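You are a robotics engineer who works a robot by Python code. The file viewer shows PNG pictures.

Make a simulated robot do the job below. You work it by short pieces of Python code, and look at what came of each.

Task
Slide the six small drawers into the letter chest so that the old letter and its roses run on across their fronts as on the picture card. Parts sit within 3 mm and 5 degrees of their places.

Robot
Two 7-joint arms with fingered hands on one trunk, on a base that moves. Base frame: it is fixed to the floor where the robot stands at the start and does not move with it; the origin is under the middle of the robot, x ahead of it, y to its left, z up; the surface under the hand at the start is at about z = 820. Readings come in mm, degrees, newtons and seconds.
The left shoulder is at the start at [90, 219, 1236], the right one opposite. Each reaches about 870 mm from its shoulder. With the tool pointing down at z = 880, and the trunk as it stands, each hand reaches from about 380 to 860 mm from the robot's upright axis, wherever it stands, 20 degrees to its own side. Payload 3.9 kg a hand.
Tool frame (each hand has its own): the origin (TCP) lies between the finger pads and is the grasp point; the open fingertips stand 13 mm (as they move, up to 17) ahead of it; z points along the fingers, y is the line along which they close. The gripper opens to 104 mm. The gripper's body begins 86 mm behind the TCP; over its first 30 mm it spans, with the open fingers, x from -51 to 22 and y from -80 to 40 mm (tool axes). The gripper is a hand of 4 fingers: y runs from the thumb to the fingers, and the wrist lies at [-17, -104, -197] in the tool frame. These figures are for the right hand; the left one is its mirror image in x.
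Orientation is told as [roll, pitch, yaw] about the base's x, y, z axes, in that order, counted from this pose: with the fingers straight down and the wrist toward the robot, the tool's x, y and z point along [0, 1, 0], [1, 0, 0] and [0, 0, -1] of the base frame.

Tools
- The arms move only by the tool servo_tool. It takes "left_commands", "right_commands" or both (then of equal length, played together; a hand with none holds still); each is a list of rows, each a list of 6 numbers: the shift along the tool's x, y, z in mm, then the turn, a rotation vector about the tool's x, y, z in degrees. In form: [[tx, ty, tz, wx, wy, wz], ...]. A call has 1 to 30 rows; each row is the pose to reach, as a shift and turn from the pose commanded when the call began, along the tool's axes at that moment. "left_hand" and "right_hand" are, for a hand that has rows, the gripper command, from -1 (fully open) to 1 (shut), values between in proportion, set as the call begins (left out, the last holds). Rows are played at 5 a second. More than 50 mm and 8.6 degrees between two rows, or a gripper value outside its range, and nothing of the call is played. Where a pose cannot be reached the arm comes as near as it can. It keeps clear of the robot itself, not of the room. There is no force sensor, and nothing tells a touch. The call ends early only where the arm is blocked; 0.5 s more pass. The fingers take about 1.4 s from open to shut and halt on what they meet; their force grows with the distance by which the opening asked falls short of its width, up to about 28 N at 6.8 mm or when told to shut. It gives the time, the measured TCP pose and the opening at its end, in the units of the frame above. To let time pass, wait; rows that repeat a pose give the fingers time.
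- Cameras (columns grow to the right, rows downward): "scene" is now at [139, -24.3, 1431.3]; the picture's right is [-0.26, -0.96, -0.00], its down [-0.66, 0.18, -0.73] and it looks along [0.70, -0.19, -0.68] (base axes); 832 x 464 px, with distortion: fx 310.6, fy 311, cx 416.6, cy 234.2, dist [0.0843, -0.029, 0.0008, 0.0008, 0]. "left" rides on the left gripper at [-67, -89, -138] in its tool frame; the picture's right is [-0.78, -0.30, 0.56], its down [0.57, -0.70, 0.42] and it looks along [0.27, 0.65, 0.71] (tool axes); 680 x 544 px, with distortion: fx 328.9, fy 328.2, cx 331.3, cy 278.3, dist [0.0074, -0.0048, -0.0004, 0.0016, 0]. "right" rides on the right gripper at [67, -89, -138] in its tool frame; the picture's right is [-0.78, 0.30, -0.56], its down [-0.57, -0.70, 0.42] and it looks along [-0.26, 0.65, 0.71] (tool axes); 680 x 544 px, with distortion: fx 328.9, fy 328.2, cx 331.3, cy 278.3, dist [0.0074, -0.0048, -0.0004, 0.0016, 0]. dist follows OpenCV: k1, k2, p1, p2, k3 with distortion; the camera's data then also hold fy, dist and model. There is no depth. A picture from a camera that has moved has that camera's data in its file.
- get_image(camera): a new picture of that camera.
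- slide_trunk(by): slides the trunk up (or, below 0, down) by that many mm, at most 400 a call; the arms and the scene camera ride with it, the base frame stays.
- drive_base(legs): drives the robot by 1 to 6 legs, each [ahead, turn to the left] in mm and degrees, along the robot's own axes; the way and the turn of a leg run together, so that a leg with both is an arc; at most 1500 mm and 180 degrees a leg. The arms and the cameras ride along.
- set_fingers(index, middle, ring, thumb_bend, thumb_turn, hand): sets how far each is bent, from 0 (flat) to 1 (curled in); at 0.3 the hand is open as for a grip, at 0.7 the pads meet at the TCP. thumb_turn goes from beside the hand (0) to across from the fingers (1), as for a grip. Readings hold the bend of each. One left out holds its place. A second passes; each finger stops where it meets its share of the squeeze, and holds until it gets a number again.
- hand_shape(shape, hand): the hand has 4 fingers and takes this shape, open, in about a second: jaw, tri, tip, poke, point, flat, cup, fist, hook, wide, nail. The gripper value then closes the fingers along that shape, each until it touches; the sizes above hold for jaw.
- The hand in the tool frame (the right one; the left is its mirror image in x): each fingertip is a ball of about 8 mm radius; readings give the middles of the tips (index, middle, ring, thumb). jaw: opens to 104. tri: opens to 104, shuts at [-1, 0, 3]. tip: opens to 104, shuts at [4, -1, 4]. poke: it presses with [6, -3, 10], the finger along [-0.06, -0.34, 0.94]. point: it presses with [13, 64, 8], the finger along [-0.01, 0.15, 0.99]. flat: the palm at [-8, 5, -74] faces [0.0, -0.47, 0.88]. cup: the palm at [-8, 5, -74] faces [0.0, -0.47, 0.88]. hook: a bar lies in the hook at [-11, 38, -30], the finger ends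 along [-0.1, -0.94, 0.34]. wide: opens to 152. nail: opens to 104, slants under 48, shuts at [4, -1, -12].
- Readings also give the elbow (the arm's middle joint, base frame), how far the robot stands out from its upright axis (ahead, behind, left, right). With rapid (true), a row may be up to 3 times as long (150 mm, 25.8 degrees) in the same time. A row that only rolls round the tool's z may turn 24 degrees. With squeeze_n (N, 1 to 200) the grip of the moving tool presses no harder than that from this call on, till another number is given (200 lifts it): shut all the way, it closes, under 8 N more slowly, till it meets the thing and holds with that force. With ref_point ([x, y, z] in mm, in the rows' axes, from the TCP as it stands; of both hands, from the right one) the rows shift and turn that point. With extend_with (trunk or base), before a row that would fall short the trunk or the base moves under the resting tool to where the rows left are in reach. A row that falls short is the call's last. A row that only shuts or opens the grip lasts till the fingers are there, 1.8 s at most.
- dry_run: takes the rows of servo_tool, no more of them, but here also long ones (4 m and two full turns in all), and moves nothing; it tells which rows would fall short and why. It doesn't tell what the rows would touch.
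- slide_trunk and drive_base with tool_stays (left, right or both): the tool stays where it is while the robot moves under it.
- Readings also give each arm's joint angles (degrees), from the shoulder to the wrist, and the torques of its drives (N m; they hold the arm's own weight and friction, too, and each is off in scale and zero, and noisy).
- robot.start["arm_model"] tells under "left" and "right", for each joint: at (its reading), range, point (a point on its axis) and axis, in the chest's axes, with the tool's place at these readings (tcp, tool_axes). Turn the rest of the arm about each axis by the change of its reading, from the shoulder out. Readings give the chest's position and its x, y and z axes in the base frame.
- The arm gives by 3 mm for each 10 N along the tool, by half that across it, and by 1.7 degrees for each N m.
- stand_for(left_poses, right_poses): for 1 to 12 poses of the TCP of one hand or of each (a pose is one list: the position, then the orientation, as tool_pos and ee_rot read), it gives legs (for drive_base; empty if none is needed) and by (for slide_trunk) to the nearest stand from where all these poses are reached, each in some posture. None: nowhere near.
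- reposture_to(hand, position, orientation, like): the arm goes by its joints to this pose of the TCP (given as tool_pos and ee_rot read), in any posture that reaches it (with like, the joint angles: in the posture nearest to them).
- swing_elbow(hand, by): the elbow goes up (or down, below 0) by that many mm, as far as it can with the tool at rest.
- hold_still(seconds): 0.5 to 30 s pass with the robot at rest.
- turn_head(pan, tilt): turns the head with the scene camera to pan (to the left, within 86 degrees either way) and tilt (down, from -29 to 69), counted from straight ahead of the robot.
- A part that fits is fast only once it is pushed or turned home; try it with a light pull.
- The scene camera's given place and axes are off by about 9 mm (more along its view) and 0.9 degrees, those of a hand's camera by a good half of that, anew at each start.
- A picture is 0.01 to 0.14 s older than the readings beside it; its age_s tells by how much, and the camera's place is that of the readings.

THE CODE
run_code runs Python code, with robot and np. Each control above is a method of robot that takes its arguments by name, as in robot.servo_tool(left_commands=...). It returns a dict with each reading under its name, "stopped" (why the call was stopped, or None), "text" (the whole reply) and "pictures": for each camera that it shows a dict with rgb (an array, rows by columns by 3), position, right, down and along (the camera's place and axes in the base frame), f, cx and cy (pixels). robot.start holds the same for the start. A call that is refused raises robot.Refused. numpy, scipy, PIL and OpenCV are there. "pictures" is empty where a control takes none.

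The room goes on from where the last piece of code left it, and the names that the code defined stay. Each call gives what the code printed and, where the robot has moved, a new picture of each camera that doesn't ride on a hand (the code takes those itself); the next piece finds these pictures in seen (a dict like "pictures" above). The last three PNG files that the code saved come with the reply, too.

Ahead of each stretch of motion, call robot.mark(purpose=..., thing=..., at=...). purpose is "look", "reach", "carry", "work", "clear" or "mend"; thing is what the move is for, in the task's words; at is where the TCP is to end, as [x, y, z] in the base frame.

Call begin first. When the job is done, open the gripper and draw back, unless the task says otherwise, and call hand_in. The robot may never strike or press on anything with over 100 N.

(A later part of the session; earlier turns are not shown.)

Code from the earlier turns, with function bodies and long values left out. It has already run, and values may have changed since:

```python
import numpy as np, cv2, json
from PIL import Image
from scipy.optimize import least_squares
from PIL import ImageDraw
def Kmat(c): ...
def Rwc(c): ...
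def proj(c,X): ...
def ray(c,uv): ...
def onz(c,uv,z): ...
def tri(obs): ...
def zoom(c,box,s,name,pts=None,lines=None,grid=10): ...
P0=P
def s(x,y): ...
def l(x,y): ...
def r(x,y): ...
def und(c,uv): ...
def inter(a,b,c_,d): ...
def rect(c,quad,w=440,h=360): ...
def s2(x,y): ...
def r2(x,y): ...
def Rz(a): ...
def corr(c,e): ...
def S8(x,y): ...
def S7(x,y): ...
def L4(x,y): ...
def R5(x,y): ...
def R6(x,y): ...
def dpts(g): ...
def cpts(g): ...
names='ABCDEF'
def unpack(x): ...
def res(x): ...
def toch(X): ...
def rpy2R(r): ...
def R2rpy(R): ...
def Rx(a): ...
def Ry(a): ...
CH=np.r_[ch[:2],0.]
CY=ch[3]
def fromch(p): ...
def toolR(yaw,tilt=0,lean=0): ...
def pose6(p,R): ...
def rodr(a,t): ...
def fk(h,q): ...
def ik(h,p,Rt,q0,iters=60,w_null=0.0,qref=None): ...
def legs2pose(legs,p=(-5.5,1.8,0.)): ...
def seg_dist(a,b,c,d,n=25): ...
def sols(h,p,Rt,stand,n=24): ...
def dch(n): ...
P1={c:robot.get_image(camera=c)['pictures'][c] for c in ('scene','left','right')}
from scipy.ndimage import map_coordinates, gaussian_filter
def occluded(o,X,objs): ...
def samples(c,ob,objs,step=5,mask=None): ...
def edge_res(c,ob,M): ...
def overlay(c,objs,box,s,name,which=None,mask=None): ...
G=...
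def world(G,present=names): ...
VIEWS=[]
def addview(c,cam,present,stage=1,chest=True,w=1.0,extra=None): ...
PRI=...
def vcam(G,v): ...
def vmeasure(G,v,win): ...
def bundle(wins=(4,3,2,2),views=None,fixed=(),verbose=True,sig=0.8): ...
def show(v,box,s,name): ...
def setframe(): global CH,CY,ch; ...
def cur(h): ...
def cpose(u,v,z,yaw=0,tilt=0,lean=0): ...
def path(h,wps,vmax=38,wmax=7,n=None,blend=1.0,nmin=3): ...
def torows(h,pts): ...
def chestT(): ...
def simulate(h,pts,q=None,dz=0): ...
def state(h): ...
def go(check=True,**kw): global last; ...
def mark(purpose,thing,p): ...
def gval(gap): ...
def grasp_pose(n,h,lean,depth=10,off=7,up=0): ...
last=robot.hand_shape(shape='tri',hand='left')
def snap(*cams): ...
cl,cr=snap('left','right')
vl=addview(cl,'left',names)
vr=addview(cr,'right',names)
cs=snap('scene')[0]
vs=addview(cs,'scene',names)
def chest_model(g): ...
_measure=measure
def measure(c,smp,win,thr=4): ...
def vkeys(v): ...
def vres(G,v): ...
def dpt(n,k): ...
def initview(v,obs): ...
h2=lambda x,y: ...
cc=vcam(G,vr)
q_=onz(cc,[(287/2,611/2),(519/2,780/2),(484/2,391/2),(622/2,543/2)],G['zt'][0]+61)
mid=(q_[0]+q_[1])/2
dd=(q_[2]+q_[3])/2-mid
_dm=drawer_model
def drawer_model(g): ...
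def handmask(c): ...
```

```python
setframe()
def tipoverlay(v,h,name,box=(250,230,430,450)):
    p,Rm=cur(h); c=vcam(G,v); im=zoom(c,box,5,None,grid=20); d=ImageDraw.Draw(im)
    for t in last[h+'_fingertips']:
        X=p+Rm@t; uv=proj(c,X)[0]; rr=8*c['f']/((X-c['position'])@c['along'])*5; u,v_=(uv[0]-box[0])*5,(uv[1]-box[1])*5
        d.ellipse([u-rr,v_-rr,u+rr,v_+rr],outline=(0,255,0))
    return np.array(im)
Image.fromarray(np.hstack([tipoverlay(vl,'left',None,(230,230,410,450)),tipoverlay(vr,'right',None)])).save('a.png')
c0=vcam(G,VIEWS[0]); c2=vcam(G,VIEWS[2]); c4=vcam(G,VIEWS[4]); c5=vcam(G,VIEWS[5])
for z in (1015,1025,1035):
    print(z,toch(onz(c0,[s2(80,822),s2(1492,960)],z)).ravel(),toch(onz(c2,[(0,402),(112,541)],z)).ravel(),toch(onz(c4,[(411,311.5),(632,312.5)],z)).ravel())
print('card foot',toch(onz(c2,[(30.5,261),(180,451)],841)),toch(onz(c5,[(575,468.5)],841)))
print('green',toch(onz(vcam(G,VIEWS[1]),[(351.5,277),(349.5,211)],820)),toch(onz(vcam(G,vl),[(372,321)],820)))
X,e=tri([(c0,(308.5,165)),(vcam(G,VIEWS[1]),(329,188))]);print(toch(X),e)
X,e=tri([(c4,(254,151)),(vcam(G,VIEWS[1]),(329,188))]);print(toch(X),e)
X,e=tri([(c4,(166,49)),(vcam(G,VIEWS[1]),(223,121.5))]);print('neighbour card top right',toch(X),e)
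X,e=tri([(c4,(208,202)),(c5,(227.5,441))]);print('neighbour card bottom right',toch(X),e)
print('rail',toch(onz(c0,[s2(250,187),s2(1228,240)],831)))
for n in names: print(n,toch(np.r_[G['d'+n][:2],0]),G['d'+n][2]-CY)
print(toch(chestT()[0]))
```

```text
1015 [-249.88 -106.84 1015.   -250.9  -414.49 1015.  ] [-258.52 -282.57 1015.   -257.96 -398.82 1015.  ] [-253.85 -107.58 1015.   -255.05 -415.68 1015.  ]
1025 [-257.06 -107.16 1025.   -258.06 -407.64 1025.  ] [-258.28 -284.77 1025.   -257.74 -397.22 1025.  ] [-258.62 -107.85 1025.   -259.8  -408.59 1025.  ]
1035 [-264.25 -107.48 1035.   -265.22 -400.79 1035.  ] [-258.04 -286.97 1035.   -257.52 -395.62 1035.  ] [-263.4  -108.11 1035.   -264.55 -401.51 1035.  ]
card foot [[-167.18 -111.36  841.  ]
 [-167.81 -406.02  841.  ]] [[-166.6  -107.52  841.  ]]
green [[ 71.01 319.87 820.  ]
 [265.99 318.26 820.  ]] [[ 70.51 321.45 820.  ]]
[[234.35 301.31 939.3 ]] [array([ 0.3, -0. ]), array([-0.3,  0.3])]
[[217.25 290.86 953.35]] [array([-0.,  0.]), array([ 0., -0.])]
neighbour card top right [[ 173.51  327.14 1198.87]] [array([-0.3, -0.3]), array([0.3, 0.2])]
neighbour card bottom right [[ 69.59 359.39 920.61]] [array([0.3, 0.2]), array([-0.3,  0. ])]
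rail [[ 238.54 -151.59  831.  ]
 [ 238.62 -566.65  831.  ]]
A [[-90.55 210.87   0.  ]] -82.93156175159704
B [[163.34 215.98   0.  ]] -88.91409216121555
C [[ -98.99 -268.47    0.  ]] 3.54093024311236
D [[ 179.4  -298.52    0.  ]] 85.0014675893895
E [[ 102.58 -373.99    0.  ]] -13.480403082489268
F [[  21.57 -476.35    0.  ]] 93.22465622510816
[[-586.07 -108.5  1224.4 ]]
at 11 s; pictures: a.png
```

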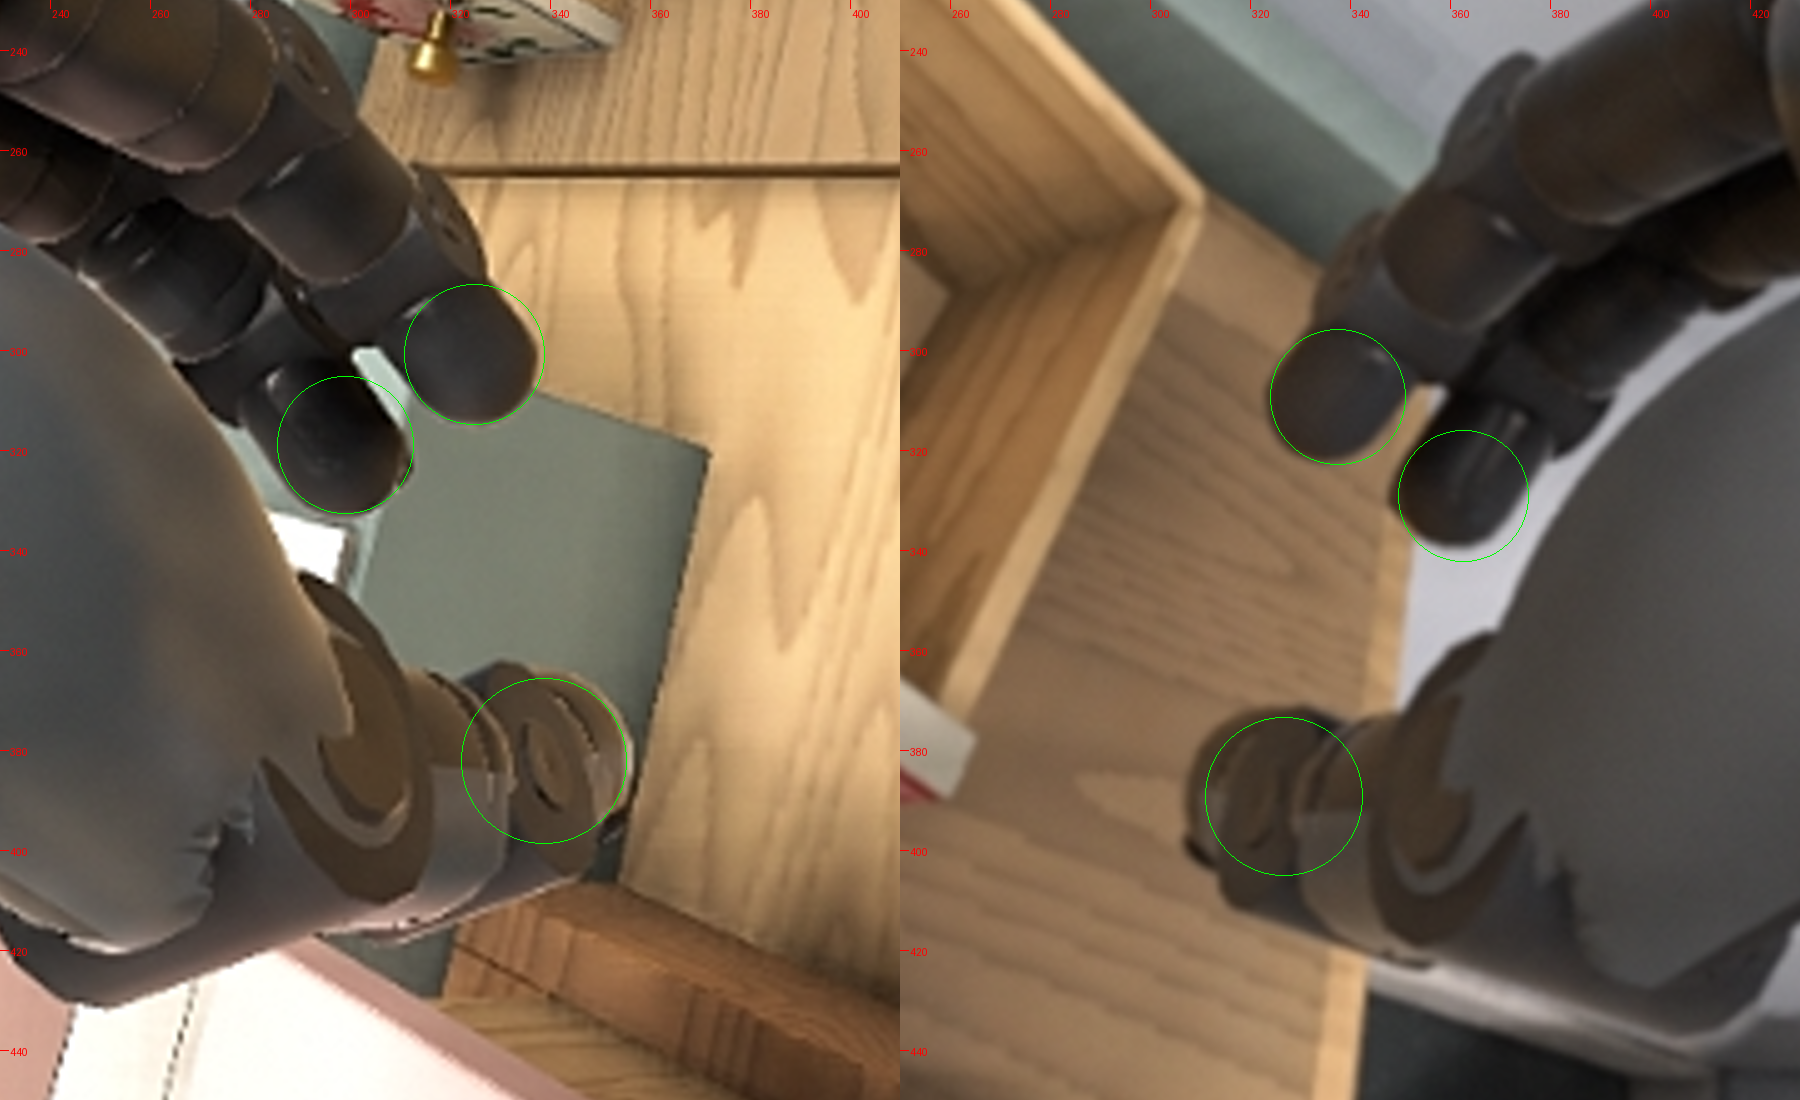

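```python
cardA,cardB=np.array([-258.5,-107,1026.]),np.array([-258.5,-407,1026.])
def handsph(h,gap):
    g=gap/2+8
    S_=[(8,g,4,8),(10,g*.8+13,-18,10),(11,g*.5+27,-40,11),(12,28,-65,14),(-11,g,4,8),(-11,g*.8+15,-18,10),(-11,g*.5+30,-40,11),(-11,30,-65,14),
        (-33,15,-22,12),(-35,30,-38,11),(-36,26,-65,14),(0,-g,3,9),(0,-g*.8-16,-18,11),(0,-g*.4-30,-45,14),(0,-35,-75,20),
        (-13,0,-95,38),(-15,-45,-115,38),(-17,-75,-160,42),(-17,-104,-197,50),(67,-89,-138,25)]
    S_=np.array(S_,float)
    if h=='left': S_[:,0]*=-1
    return S_
SN=['i0','i1','i2','i3','m0','m1','m2','m3','r0','r1','r2','t0','t1','t2','t3','palm','palm2','flange','wrist','cam']
def boxdist(X,Rm,t,lo,hi):
    Y=(X-t)@Rm; d=np.maximum(np.array(lo)-Y,Y-np.array(hi)); return np.linalg.norm(np.maximum(d,0),axis=1)+np.minimum(d.max(1),0)
ON=list(names); PLACED={}
def obstacles(skip=()):
    Rc=Rz(CY); O={}
    z=G['ch'][2]; zt=G['zt'][0]
    O['chest']=(Rc,CH,(0,-130,zt),(112,130,z+85)); O['chesttop']=(Rc,CH,(-7,-138,z+77),(110,138,z+85))
    a=np.degrees(np.arctan2(258.5-167,1026-841)); O['card']=(Rc@Ry(-a),fromch([-167,0,841]),(-5,-408,-10),(3,-106,207))
    O['cardback']=(Rc,CH,(-295,-407,zt),(-240,-107,980))
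    O['table']=(Rc,CH,(-350,-600,700),(270,900,zt)); O['wall']=(Rc,CH,(265,-1500,0),(400,1500,2000)); O['rail']=(Rc,CH,(238,-570,zt),(265,290,868))
    O['green']=(Rc,CH,(70,318,820),(265,900,925)); O['pink']=(Rc,CH,(-80,390,820),(70,800,935))
    a=np.degrees(np.arctan2(NC[1][0]-NC[0][0],NC[1][2]-NC[0][2])); O['ncard']=(Rc@Ry(a),fromch(NC[0]),(-2,0,0),(10,500,np.hypot(NC[1][0]-NC[0][0],NC[1][2]-NC[0][2])))
    for n in ON:
        Rd,t=Rz(G['d'+n][2]),np.r_[G['d'+n][:2],zt]
        O[n]=(Rd,t,(0,-38,0),(100,38,65)); O[n+'knob']=(Rd,t,(-22,-7,25),(0,7,40))
    for n,(v,zf) in PLACED.items(): O[n+'knob']=(Rc,CH,(-22,v-7,zf+25),(0,v+7,zf+40))
    return {k:v for k,v in O.items() if k not in skip and k.replace('knob','') not in skip}
NC=[np.array([70,345,920.]),np.array([175,345,1200.])]
DP=np.array([(x,y,z) for x in np.linspace(0,100,6) for y in np.linspace(-38,38,5) for z in (0,30,62)]+[(-22,0,32)],float)
def clear(h,pts,gap,held=None,skip=(),q=None,dz=0,top=5,first=0):
    sim=simulate(h,pts,q,dz); O=obstacles(skip); best={}; S_=handsph(h,gap)
    for i,((p,Rm),(q_,e,W,_)) in enumerate(zip(pts,sim)):
        if i<first: continue
        Wb=W@Rz(CY).T+CH; s_=np.linspace(0,1,9)[:,None]
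        X=np.vstack([p+S_[:,:3]@Rm.T,Wb[1]+(Wb[3]-Wb[1])*s_,Wb[3]+(Wb[5]-Wb[3])*s_]); rad=np.r_[S_[:,3],[60]*9,np.linspace(58,42,9)]; nm=SN+['upper']*9+['fore']*9
        if held is not None:
            X=np.vstack([X,p+(held[1]+DP@held[0].T)@Rm.T]); rad=np.r_[rad,np.zeros(len(DP))]; nm=nm+['DRAWER']*len(DP)
        for k,o in O.items():
            d=boxdist(X,*o)-rad
            for grp,sel in (('h',np.arange(len(d))<38),('d',np.arange(len(d))>=38)):
                if not sel.any(): continue
                j=np.nonzero(sel)[0][d[sel].argmin()]
                if (k,grp) not in best or d[j]<best[(k,grp)][0]: best[(k,grp)]=(round(d[j]),k,nm[j],i)
    print('   clear:',sorted(best.values())[:top])
    return sim
def heldT(n,p,Rm):
    Rd,t=Rz(G['d'+n][2]),np.r_[G['d'+n][:2],G['zt'][0]]
    return Rm.T@Rd,Rm.T@(t-p)
def cell(col,row):
    """col: +1 left,0,-1 right; row 0 bottom, 1 top -> v, floor z"""
    return col*G['cg'][0],G['ch'][2]+3-(1-row)*G['cg'][2]
def tool_for(held,u,v,z,pitch=0):
    Rd=Rz(CY)@Ry(pitch); Rm=Rd@held[0].T; return fromch([u,v,z])-Rm@held[1],Rm
pg,Rg=grasp_pose('E','right',15,depth=10,off=6)
pts=path('right',[(pg+[0,0,42],Rg),(pg,Rg)],vmax=22,blend=0.8)
sim=clear('right',pts,30,skip=('E',))
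for p,_ in pts: print(toch(p)[0])
hd=heldT('E',pg,Rg); v_,zf=cell(1,0)
_last=last; last=dict(last); last['right_tool_pos']=list(pg); last['right_ee_rot']=list(R2rpy(Rg))
wps=[(pg+[0,0,95],Rg),tool_for(hd,-125,-230,935),tool_for(hd,-130,-40,915),tool_for(hd,-118,v_,zf+2)]
pts2=path('right',wps,blend=1.5); print(len(pts2)); sim2=clear('right',pts2,8,held=hd,skip=('E',),q=sim[-1][0],first=1,top=8)
for s_ in sim2[::2]: print(np.round(s_[0]),np.round(s_[2][3]),round(s_[3]))
last=_last
```

```text
right sim: max err 0.0 min card 69 end q [ 45.  40. -50.  80.  21. -75.  55.] elbow [-296. -472. 1082.] wrist [  14. -311. 1081.]
   clear: [(14, 'card', 'fore', 6), (18, 'F', 't1', 6), (41, 'table', 'i0', 6), (50, 'Dknob', 'i1', 6), (53, 'cardback', 'fore', 6)]
[ 117.26 -421.56  938.38]
[ 114.66 -407.15  935.65]
[ 110.83 -385.97  931.64]
[ 108.28 -371.89  921.63]
[ 107.77 -369.07  903.67]
[ 107.77 -369.07  891.15]
[ 107.77 -369.07  886.46]
21
right sim: max err 0.0 min card 56 end q [  69.   -5.  -77.   80.   27. -105.   86.] elbow [-257. -223. 1113.] wrist [-219.  125. 1134.]
   clear: [(-12, 'A', 'DRAWER', 20), (-5, 'card', 'upper', 13), (18, 'chest', 'DRAWER', 20), (28, 'F', 'DRAWER', 1), (29, 'rail', 'DRAWER', 1), (31, 'Dknob', 'DRAWER', 1), (32, 'A', 'i0', 20), (34, 'C', 'DRAWER', 6)]
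[ 45.  41. -50.  81.  21. -77.  54.] [-295. -474. 1086.] 74
[ 47.  43. -47.  87.  24. -83.  52.] [-291. -483. 1102.] 97
[ 45.  46. -44. 100.  25. -90.  53.] [-302. -497. 1102.] 103
[ 40.  47. -45. 114.  23. -97.  57.] [-321. -507. 1089.] 93
[  37.   47.  -48.  126.   20. -103.   60.] [-332. -508. 1076.] 86
[  37.   42.  -54.  133.   17. -110.   64.] [-326. -488. 1062.] 77
[  49.   37.  -65.  129.   21. -113.   76.] [-281. -450. 1084.] 70
[  57.   25.  -71.  119.   24. -114.   83.] [-251. -385. 1093.] 68
[  62.   12.  -74.  105.   25. -113.   85.] [-243. -316. 1097.] 72
[  66.    0.  -76.   88.   26. -108.   86.] [-250. -251. 1107.] 81
[  69.   -5.  -77.   80.   27. -105.   86.] [-257. -223. 1113.] 87
at 11 s; pictures: none, as the robot has not moved
```

```python
zoom(cs,(100,30,300,260),6,'a.png',grid=20)
zoom(P0['left'],(150,100,380,320),6,'b.png',grid=20)
zoom(P1['left'],(100,340,300,520),6,'c.png',grid=20)
```

```text
at 11 s; pictures: a.png, b.png, c.png
```

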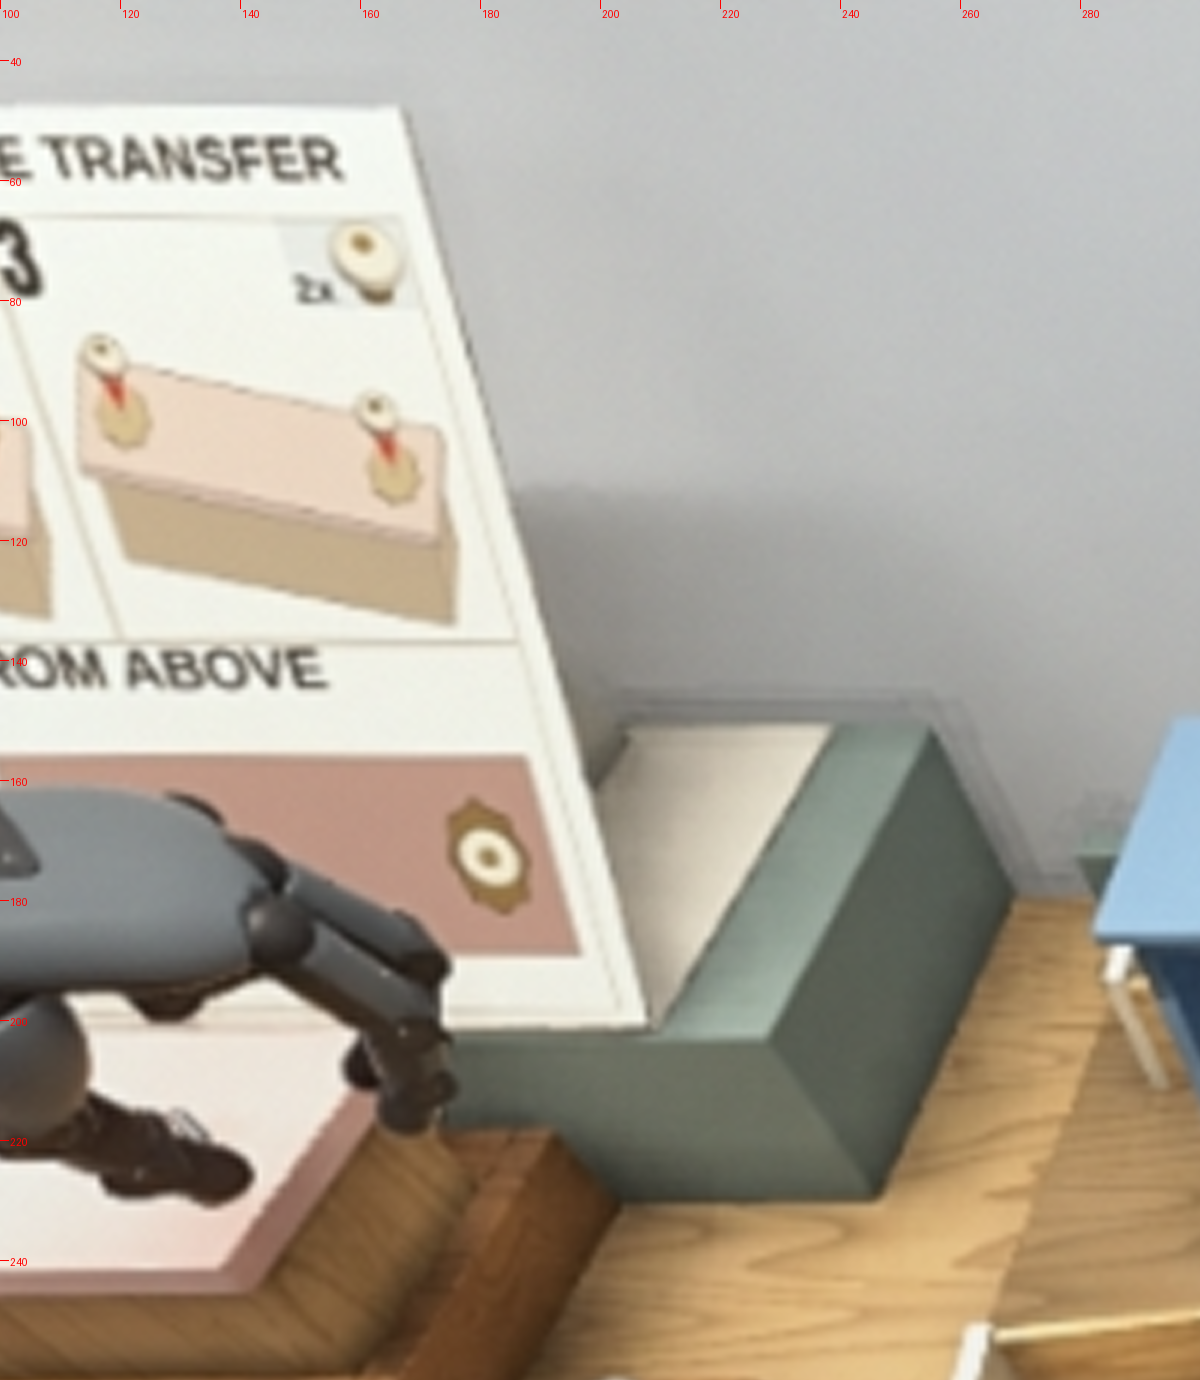

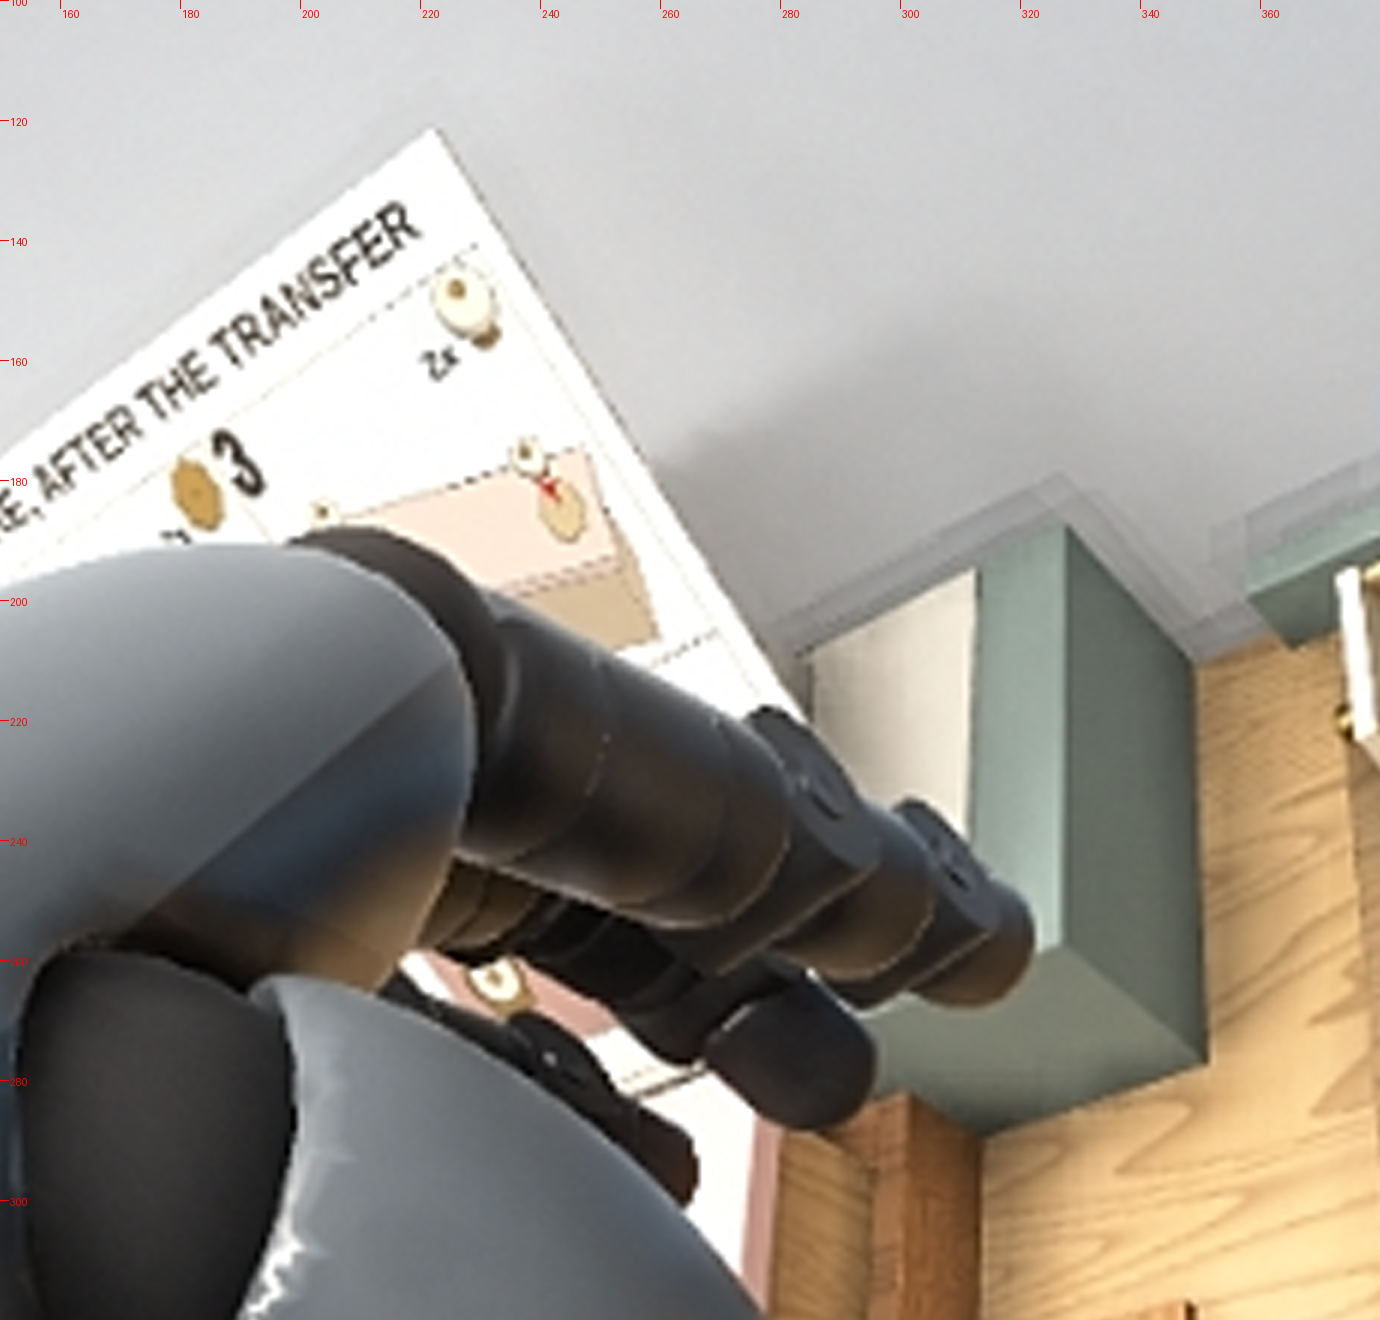

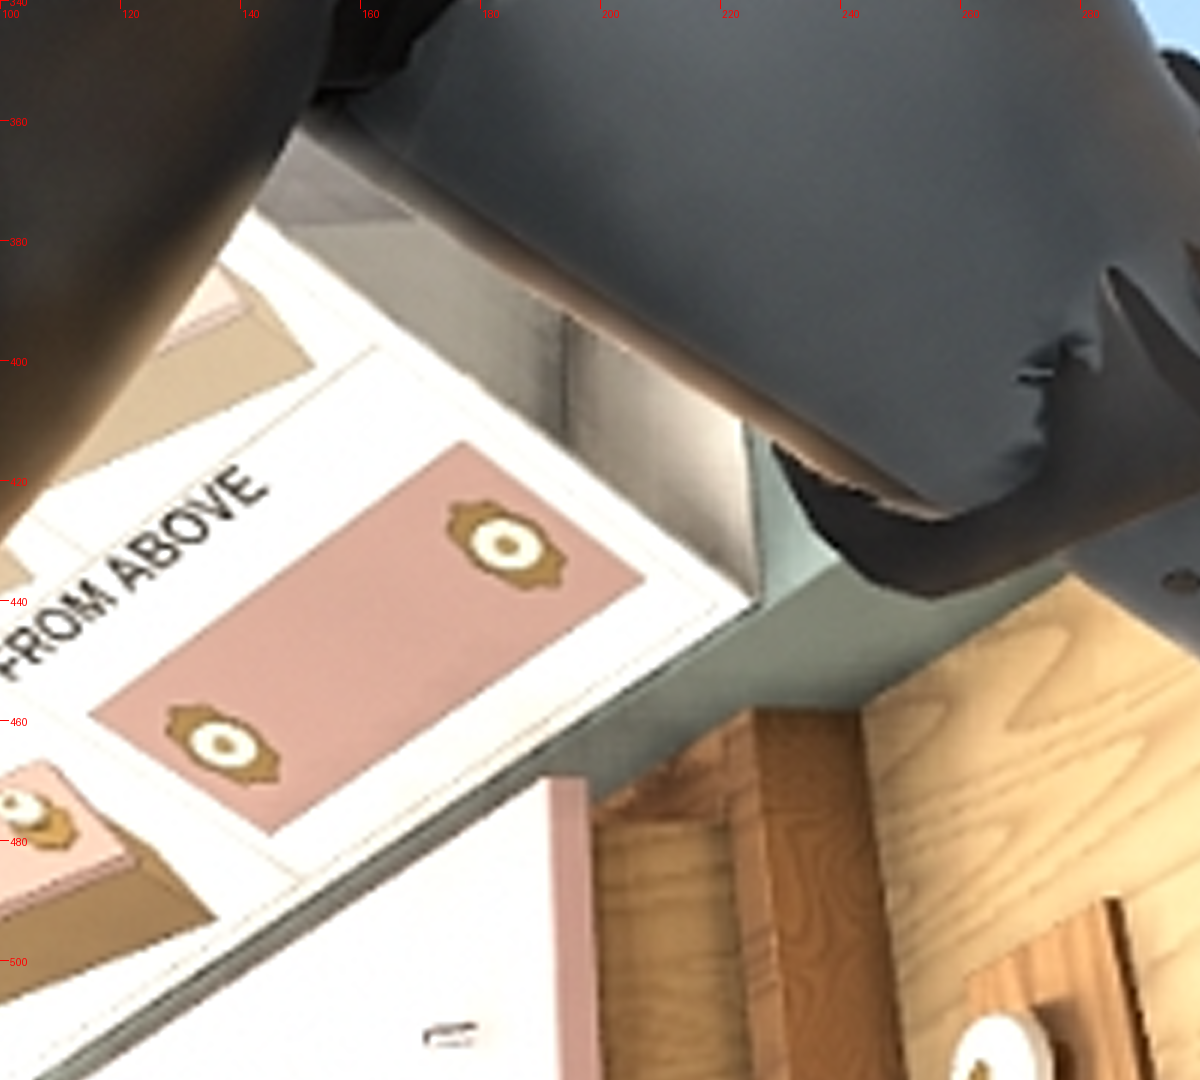

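```python
c9=vcam(G,vs); d=ray(c9,[(167,47.5)])[0]; o=toch(c9['position'])[0]; dl=d@Rz(CY); t=(357-o[1])/dl[1]; print(o+t*dl)
NC=[np.array([70,352,920.]),(o+t*dl)*[1,0,1]+[0,352,0]]
_hs=handsph
def handsph(h,gap):
    S_=_hs(h,gap); return np.vstack([S_,[S_[18,0],-146,-253,40]])
SN=SN+['motor']
def clear(h,pts,gap,held=None,skip=(),q=None,dz=0,top=6,first=0):
    sim=simulate(h,pts,q,dz); O=obstacles(skip); best={}; S_=handsph(h,gap); nb=len(S_)+18
    oh='left' if h=='right' else 'right'; po,Ro=cur(oh); So=handsph(oh,30); o,Rc=chestT(); Wo=fk(oh,np.array(last[oh+'_joint angles']))[2]@Rc.T+o; s_=np.linspace(0,1,9)[:,None]
    Xo=np.vstack([po+So[:,:3]@Ro.T,Wo[3]+(Wo[5]-Wo[3])*s_]); ro=np.r_[So[:,3],np.linspace(58,42,9)]
    for i,((p,Rm),(q_,e,W,_)) in enumerate(zip(pts,sim)):
        if i<first: continue
        Wb=W@Rz(CY).T+CH
        X=np.vstack([p+S_[:,:3]@Rm.T,Wb[1]+(Wb[3]-Wb[1])*s_,Wb[3]+(Wb[5]-Wb[3])*s_]); rad=np.r_[S_[:,3],[60]*9,np.linspace(58,42,9)]; nm=SN+['upper']*9+['fore']*9
        if held is not None:
            X=np.vstack([X,p+(held[1]+DP@held[0].T)@Rm.T]); rad=np.r_[rad,np.zeros(len(DP))]; nm=nm+['DRAWER']*len(DP)
        D_={k:boxdist(X,*o_)-rad for k,o_ in O.items()}
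        D_['otherarm']=(np.linalg.norm(X[:,None]-Xo[None],axis=2)-ro).min(1)-rad
        for k,d in D_.items():
            for grp,sel in (('h',np.arange(len(d))<nb),('d',np.arange(len(d))>=nb)):
                if not sel.any(): continue
                j=np.nonzero(sel)[0][d[sel].argmin()]
                if (k,grp) not in best or d[j]<best[(k,grp)][0]: best[(k,grp)]=(round(d[j]),k,nm[j],i)
    print('   clear:',sorted(best.values())[:top])
    return sim
class pretend:
    def __init__(s,h,p,Rm): s.a=(h,p,Rm)
    def __enter__(s):
        global last
        s.old=last; h,p,Rm=s.a; last=dict(last); last[h+'_tool_pos']=list(p); last[h+'_ee_rot']=list(R2rpy(Rm))
    def __exit__(s,*a):
        global last
        last=s.old
pg,Rg=grasp_pose('B','left',32,depth=12,off=8)
pts=path('left',[cpose(60,255,995,-80,0,-28),(pg+[0,0,45],Rg)],vmax=32,blend=1.5); print(len(pts))
sim=clear('left',pts,30)
with pretend('left',pg+[0,0,45],Rg): p1=path('left',[(pg,Rg)],vmax=20)
sim1=clear('left',p1,30,skip=('B',),q=sim[-1][0])
hd=heldT('B',pg,Rg); v_,zf=cell(-1,0)
def via(held,u,v,z,yaw):
    Rm=Rz(CY+yaw)@held[0].T; return fromch([u,v,z])-Rm@held[1],Rm
with pretend('left',pg,Rg):
    p2=path('left',[via(hd,163,225,885,-89),via(hd,100,268,925,-85),via(hd,-110,240,930,-50),via(hd,-140,100,925,-5),via(hd,-125,-20,905,0),via(hd,-114,v_,zf+2,0)],blend=1.2)
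print(len(p2)); sim2=clear('left',p2,8,held=hd,skip=('B',),q=sim1[-1][0],first=1,top=9)
for s_ in sim2[::2]: print(np.round(s_[0]),np.round(s_[2][3]),round(s_[3]))
```

```text
[ 219.28  357.   1184.63]
12
left sim: max err 0.0 min card 359 end q [  48.   43.  -21.   57.   88.  -67. -100.] elbow [-286.  271. 1114.] wrist [  64.  315. 1105.]
   clear: [(18, 'B', 'i0', 11), (34, 'chest', 'i2', 11), (37, 'chesttop', 'palm', 11), (47, 'Bknob', 't0', 11), (49, 'ncard', 'flange', 11), (61, 'green', 't1', 9)]
left sim: max err 0.0 min card 350 end q [  48.   40.  -22.   50.   88.  -65. -106.] elbow [-282.  256. 1105.] wrist [  64.  315. 1060.]
   clear: [(32, 'ncard', 'wrist', 4), (34, 'chest', 'i2', 4), (38, 'chesttop', 'palm', 0), (38, 'table', 'i0', 4), (40, 'green', 'cam', 4), (65, 'rail', 'm0', 4)]
23
left sim: max err 146.1 min card 192 end q [-66. 144.  55. 142.  40. -57.  97.] elbow [-352.  300. 1360.] wrist [-251.   11. 1189.]
   clear: [(5, 'chest', 'DRAWER', 2), (17, 'card', 'cam', 18), (26, 'A', 'DRAWER', 16), (32, 'cardback', 'cam', 22), (34, 'table', 'DRAWER', 1), (37, 'rail', 'DRAWER', 1), (41, 'chesttop', 'DRAWER', 7), (42, 'ncard', 'flange', 1), (45, 'chest', 'i2', 1)]
[  47.   41.  -22.   51.   88.  -66. -105.] [-283.  260. 1107.] 352
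[ 43.  48. -19.  64.  89. -68. -97.] [-307.  294. 1111.] 370
[ 29.  58. -13.  86.  89. -65. -84.] [-373.  343. 1107.] 387
[  8.  67.  -5. 111.  80. -54. -60.] [-457.  378. 1115.] 391
[-14.  70.   4. 131.  60. -49. -33.] [-533.  388. 1126.] 397
[-21.  64.   2. 142.  35. -57. -10.] [-563.  374. 1103.] 356
[-37. 126.   6. 143.  12. -44.  71.] [-446.  356. 1366.] 287
[-51. 142.  27. 144.  28. -61.  87.] [-379.  305. 1387.] 221
[-66. 144.  49. 142.  39. -73.  90.] [-353.  302. 1358.] 193
[-66. 144.  54. 143.  43. -68.  93.] [-352.  301. 1360.] 198
[-66. 144.  55. 142.  42. -60.  96.] [-352.  300. 1360.] 201
[-66. 144.  55. 142.  40. -57.  97.] [-352.  300. 1360.] 202
at 11 s; pictures: none, as the robot has not moved
```

```python
with pretend('left',pg,Rg):
    p2=path('left',[via(hd,168,222,900,-89),via(hd,165,238,1065,-85),via(hd,-40,90,1075,-40),via(hd,-135,-50,1060,0),via(hd,-122,-80,950,0),via(hd,-114,v_,zf+2,0)],blend=1.2)
print(len(p2)); sim2=clear('left',p2,8,held=hd,skip=('B',),q=sim1[-1][0],first=1,top=9)
for s_ in sim2[::2]: print(np.round(s_[0]),np.round(s_[2][3]),round(s_[3]))
mark('reach','the bottom right drawer (pink rose)',pg)
go(left=pts)
cl,cs=snap('left','scene'); vl=addview(cl,'left',names)
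show(vl,(0,0,680,544),2,'a.png')
```

```text
26
left sim: max err 0.0 min card 98 end q [  86.   30.  -99.  116.   49. -105.   97.] elbow [-208.  150. 1228.] wrist [-215. -182. 1113.]
   clear: [(14, 'chest', 'DRAWER', 25), (21, 'chesttop', 'DRAWER', 21), (22, 'card', 'cam', 25), (32, 'cardback', 'cam', 25), (32, 'rail', 'DRAWER', 1), (36, 'table', 'DRAWER', 1), (41, 'chesttop', 'i3', 3), (42, 'chest', 'i3', 1), (42, 'ncard', 'flange', 1)]
[  48.   41.  -22.   51.   88.  -66. -105.] [-282.  259. 1108.] 352
[ 49.  45. -21.  57.  88. -69. -99.] [-283.  274. 1126.] 362
[ 53.  49. -20.  62.  88. -74. -91.] [-282.  287. 1150.] 371
[ 55.  53. -19.  68.  88. -77. -82.] [-285.  299. 1171.] 377
[ 45.  60. -17.  92.  81. -71. -57.] [-326.  333. 1157.] 385
[ 37.  65. -18. 115.  65. -69. -26.] [-360.  354. 1151.] 387
[ 36.  65. -23. 130.  50. -79.   1.] [-361.  354. 1149.] 373
[ 45.  59. -35. 138.  38. -96.  23.] [-324.  328. 1146.] 319
[  68.   59.  -59.  138.   43. -106.   52.] [-276.  299. 1219.] 282
[  89.   51.  -75.  135.   58. -114.   78.] [-238.  238. 1286.] 265
[  94.   42.  -84.  129.   62. -114.   91.] [-221.  191. 1292.] 224
[  90.   35.  -92.  123.   54. -109.   95.] [-211.  166. 1259.] 155
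[  86.   31.  -98.  117.   49. -105.   97.] [-208.  152. 1232.] 105
t 14.2 stopped None
left tcp(ch) [157.46 214.39 930.7 ] rpy [ 32.     0.2  -88.86] gap 29.9 q [  48.3   42.4  -20.1   55.4   86.7  -68.4 -101.1] elbow [-285.  267. 1115.] card 357 trunk 1224.4 
   tips [[-9.0, 23.0, 4.1], [10.6, 23.6, 4.0], [30.5, -6.3, -53.6], [0.0, -23.8, 3.3]] bend [0.59, 0.59, 0.95, 0.58, 1.0]
at 14 s; pictures: scene, a.png
```

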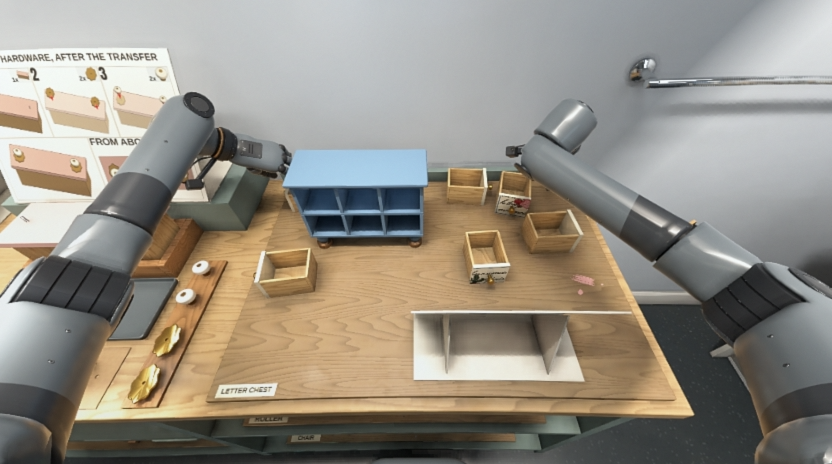

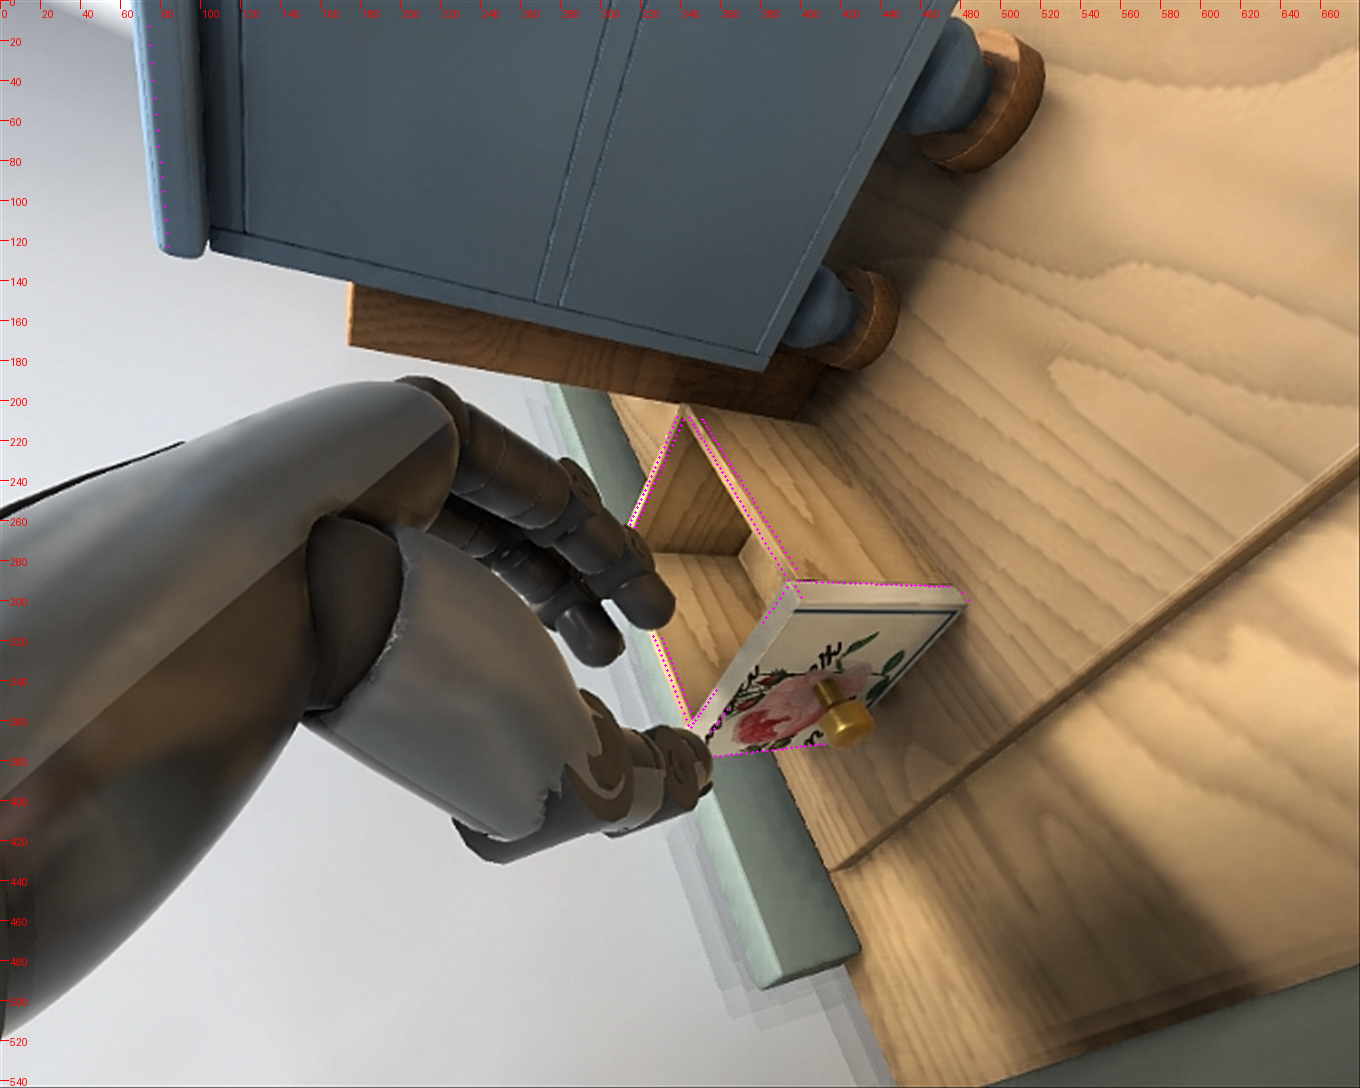

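```python
vl['chest']=False
bundle((3,2,2),verbose=1); setframe()
def onplane(c,uv,axis,val):
    d=ray(c,uv)@Rz(CY); o=toch(c['position'])[0]; t=(val-o[axis])/d[:,axis]; return o+d*t[:,None]
Wd=1.5*G['cg'][0]-G['cg'][1]/2+G['cg'][4]; print(Wd)
def ortho(c,axis,val,ra,rb,s):
    """rectified picture of a chest plane: ra horizontal range, rb z range"""
    a=np.arange(ra[0],ra[1],np.sign(ra[1]-ra[0])/s); z=np.arange(rb[1],rb[0],-1/s); A,Z=np.meshgrid(a,z)
    Q=np.stack([A,np.full_like(A,val),Z] if axis==1 else [np.full_like(A,val),A,Z],-1).reshape(-1,3)
    uv=proj(c,Q@Rz(CY).T+CH).reshape(*A.shape,2).astype(np.float32)
    im=Image.fromarray(cv2.remap(c['rgb'],uv[...,0],uv[...,1],cv2.INTER_CUBIC)); d=ImageDraw.Draw(im)
    for zz in range(int(np.ceil(rb[0]/5))*5,int(rb[1]),5):
        y=(rb[1]-zz)*s; d.line([(0,y),(10,y)],fill=(255,0,0)); 
        if zz%10==0: d.text((12,y-5),str(zz),fill=(255,0,0))
    for aa in range(int(np.ceil(min(ra)/10))*10,int(max(ra)),10):
        x=abs(aa-ra[0])*s; d.line([(x,0),(x,10)],fill=(255,0,0)); d.text((x+2,10),str(aa),fill=(255,0,0))
    return im
a=ortho(vcam(G,vl),1,Wd,(130,-10),(865,1050),6); b=ortho(vcam(G,VIEWS[7]),1,Wd,(130,-10),(865,1050),6)
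Image.fromarray(np.clip(np.hstack([np.array(a),np.array(b)])*1.7,0,255).astype(np.uint8)).save('a.png')
print(onplane(vcam(G,vl),[(174,172),(175,142)],0,130))
print(cell(0,0),cell(0,1))
```

```text
[(333, 0.11), (383, 0.09), (510, 0.09), (392, 0.12), (379, 0.1), (495, 0.11), (310, 0.11), (337, 0.16), (479, 0.14), (357, 0.1), (116, 0.18)]
b_left [0.07] +- [0.06]
b_right [0.21] +- [0.07]
b_scene [0.11] +- [0.05]
cg [ 83.83   6.54  73.53   6.     6.57  84.41   6.   273.32   5.82 106.21 110.     6.  ] +- [0.22 0.36 0.49 0.01 0.29 0.45 0.01 0.63 0.38 0.49 0.01 0.01]
ch [ 695.82 -126.6   953.79  -21.63] +- [0.79 0.93 1.83 0.13]
dA [ 689.31  102.67 -104.55] +- [0.97 1.07 0.23]
dB [ 927.15   13.97 -110.24] +- [0.99 1.12 0.28]
dC [ 504.97 -339.58  -18.08] +- [0.97 1.03 0.24]
dD [ 752.55 -470.03   63.37] +- [1.04 1.01 0.17]
dE [ 653.4  -511.84  -35.12] +- [1.08 1.05 0.19]
dF [ 540.43 -577.13   71.62] +- [1.18 1.13 0.21]
dX [ 631.52 -565.62  -35.28] +- [1.2  1.14 0.36]
dg [75.37 65.57  7.79 75.73 61.53 99.92  4.6 ] +- [0.31 1.23 0.12 0.2  1.23 0.23 0.13]
e_left [3.95 1.9  1.71 0.13 0.47 0.56] +- [1.28 0.99 1.78 0.1  0.1  0.1 ]
e_right [-2.32 -3.88 -6.52 -0.1  -0.02  0.23] +- [1.33 1.23 1.67 0.11 0.1  0.1 ]
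e_scene [  9.98  -7.32 -11.43  -0.58  -0.38   0.44] +- [1.66 1.6  2.03 0.12 0.12 0.1 ]
odo [-0.31  0.21 -0.05] +- [0.78 0.91 0.07]
zt [831.64] +- [2.16]
129.04894229968204
[[ 130.    116.67 1001.42]
 [ 130.     78.59 1000.78]]
(np.float64(0.0), np.float64(883.2547978828482)) (np.float64(0.0), np.float64(956.7853231016012))
at 14 s; pictures: a.png
```

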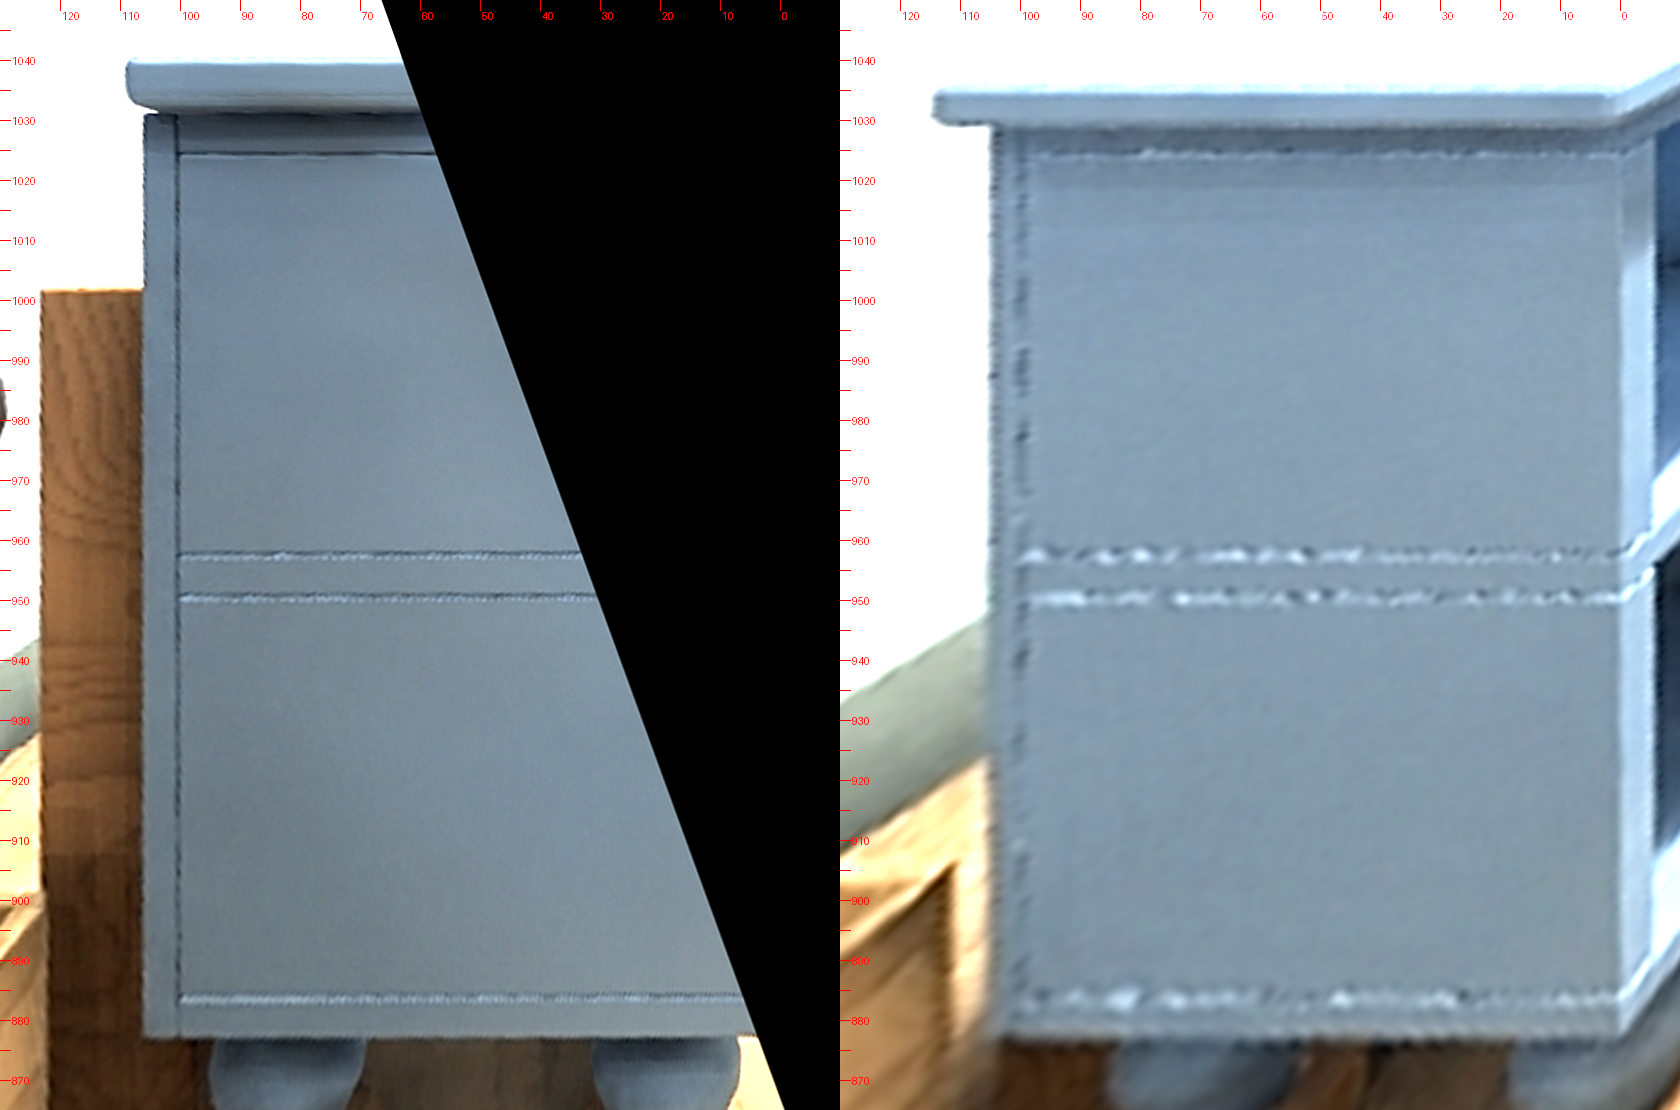

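```python
def cell(col,row): return col*G['cg'][0],G['ch'][2]+3.8-(1-row)*73.45
pg,Rg=grasp_pose('B','left',32,depth=12,off=8)
p1=path('left',[(pg,Rg)],vmax=20); clear('left',p1,30,skip=('B',))
go(left=p1); print('err',cur('left')[0]-pg)
c_a=snap('left')[0]
def grip(h,val,**kw):
    global last
    last=robot.servo_tool(**{h+'_commands':[[0,0,0,0,0,0]],h+'_hand':val},**kw); print('t',last['time'],last['stopped']); state(h)
grip('left',1)
c_b=snap('left')[0]
ob=[world(G)['B']]
Image.fromarray(np.hstack([np.array(overlay(corr(c,G['e_left']),ob,(220,150,500,450),3,None)) for c in (c_a,c_b)])).save('a.png')
```

```text
left sim: max err 0.0 min card 350 end q [  47.   39.  -21.   51.   87.  -65. -106.] elbow [-283.  256. 1102.] wrist [  63.  314. 1061.]
   clear: [(33, 'ncard', 'wrist', 4), (34, 'chest', 'i2', 4), (38, 'table', 'i0', 4), (40, 'chesttop', 'palm', 0), (41, 'green', 'cam', 4), (65, 'rail', 'm0', 4)]
t 15.6 stopped None
left tcp(ch) [153.54 210.41 887.9 ] rpy [ 32.    -0.4  -88.87] gap 29.9 q [  47.    39.3  -20.1   51.    86.7  -65.7 -105.6] elbow [-281.  257. 1099.] card 350 trunk 1224.4 
   tips [[-9.0, 23.0, 4.1], [10.6, 23.6, 4.0], [30.5, -6.3, -53.6], [0.0, -23.8, 3.3]] bend [0.59, 0.59, 0.95, 0.58, 1.0]
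err [-2.2  -0.68  2.69]
t 17.1 None
left tcp(ch) [153.8  210.29 886.5 ] rpy [ 32.    -0.3  -88.87] gap 2.2 q [  46.9   39.4  -20.1   51.1   86.6  -65.7 -105.6] elbow [-283.  256. 1101.] card 350 trunk 1224.4 
   tips [[-7.7, 7.3, 3.7], [10.9, 8.0, 3.7], [30.0, -6.5, -55.7], [-0.1, -10.6, 2.6]] bend [0.7, 0.7, 0.96, 0.68, 1.0]
at 17 s; pictures: scene, a.png
```

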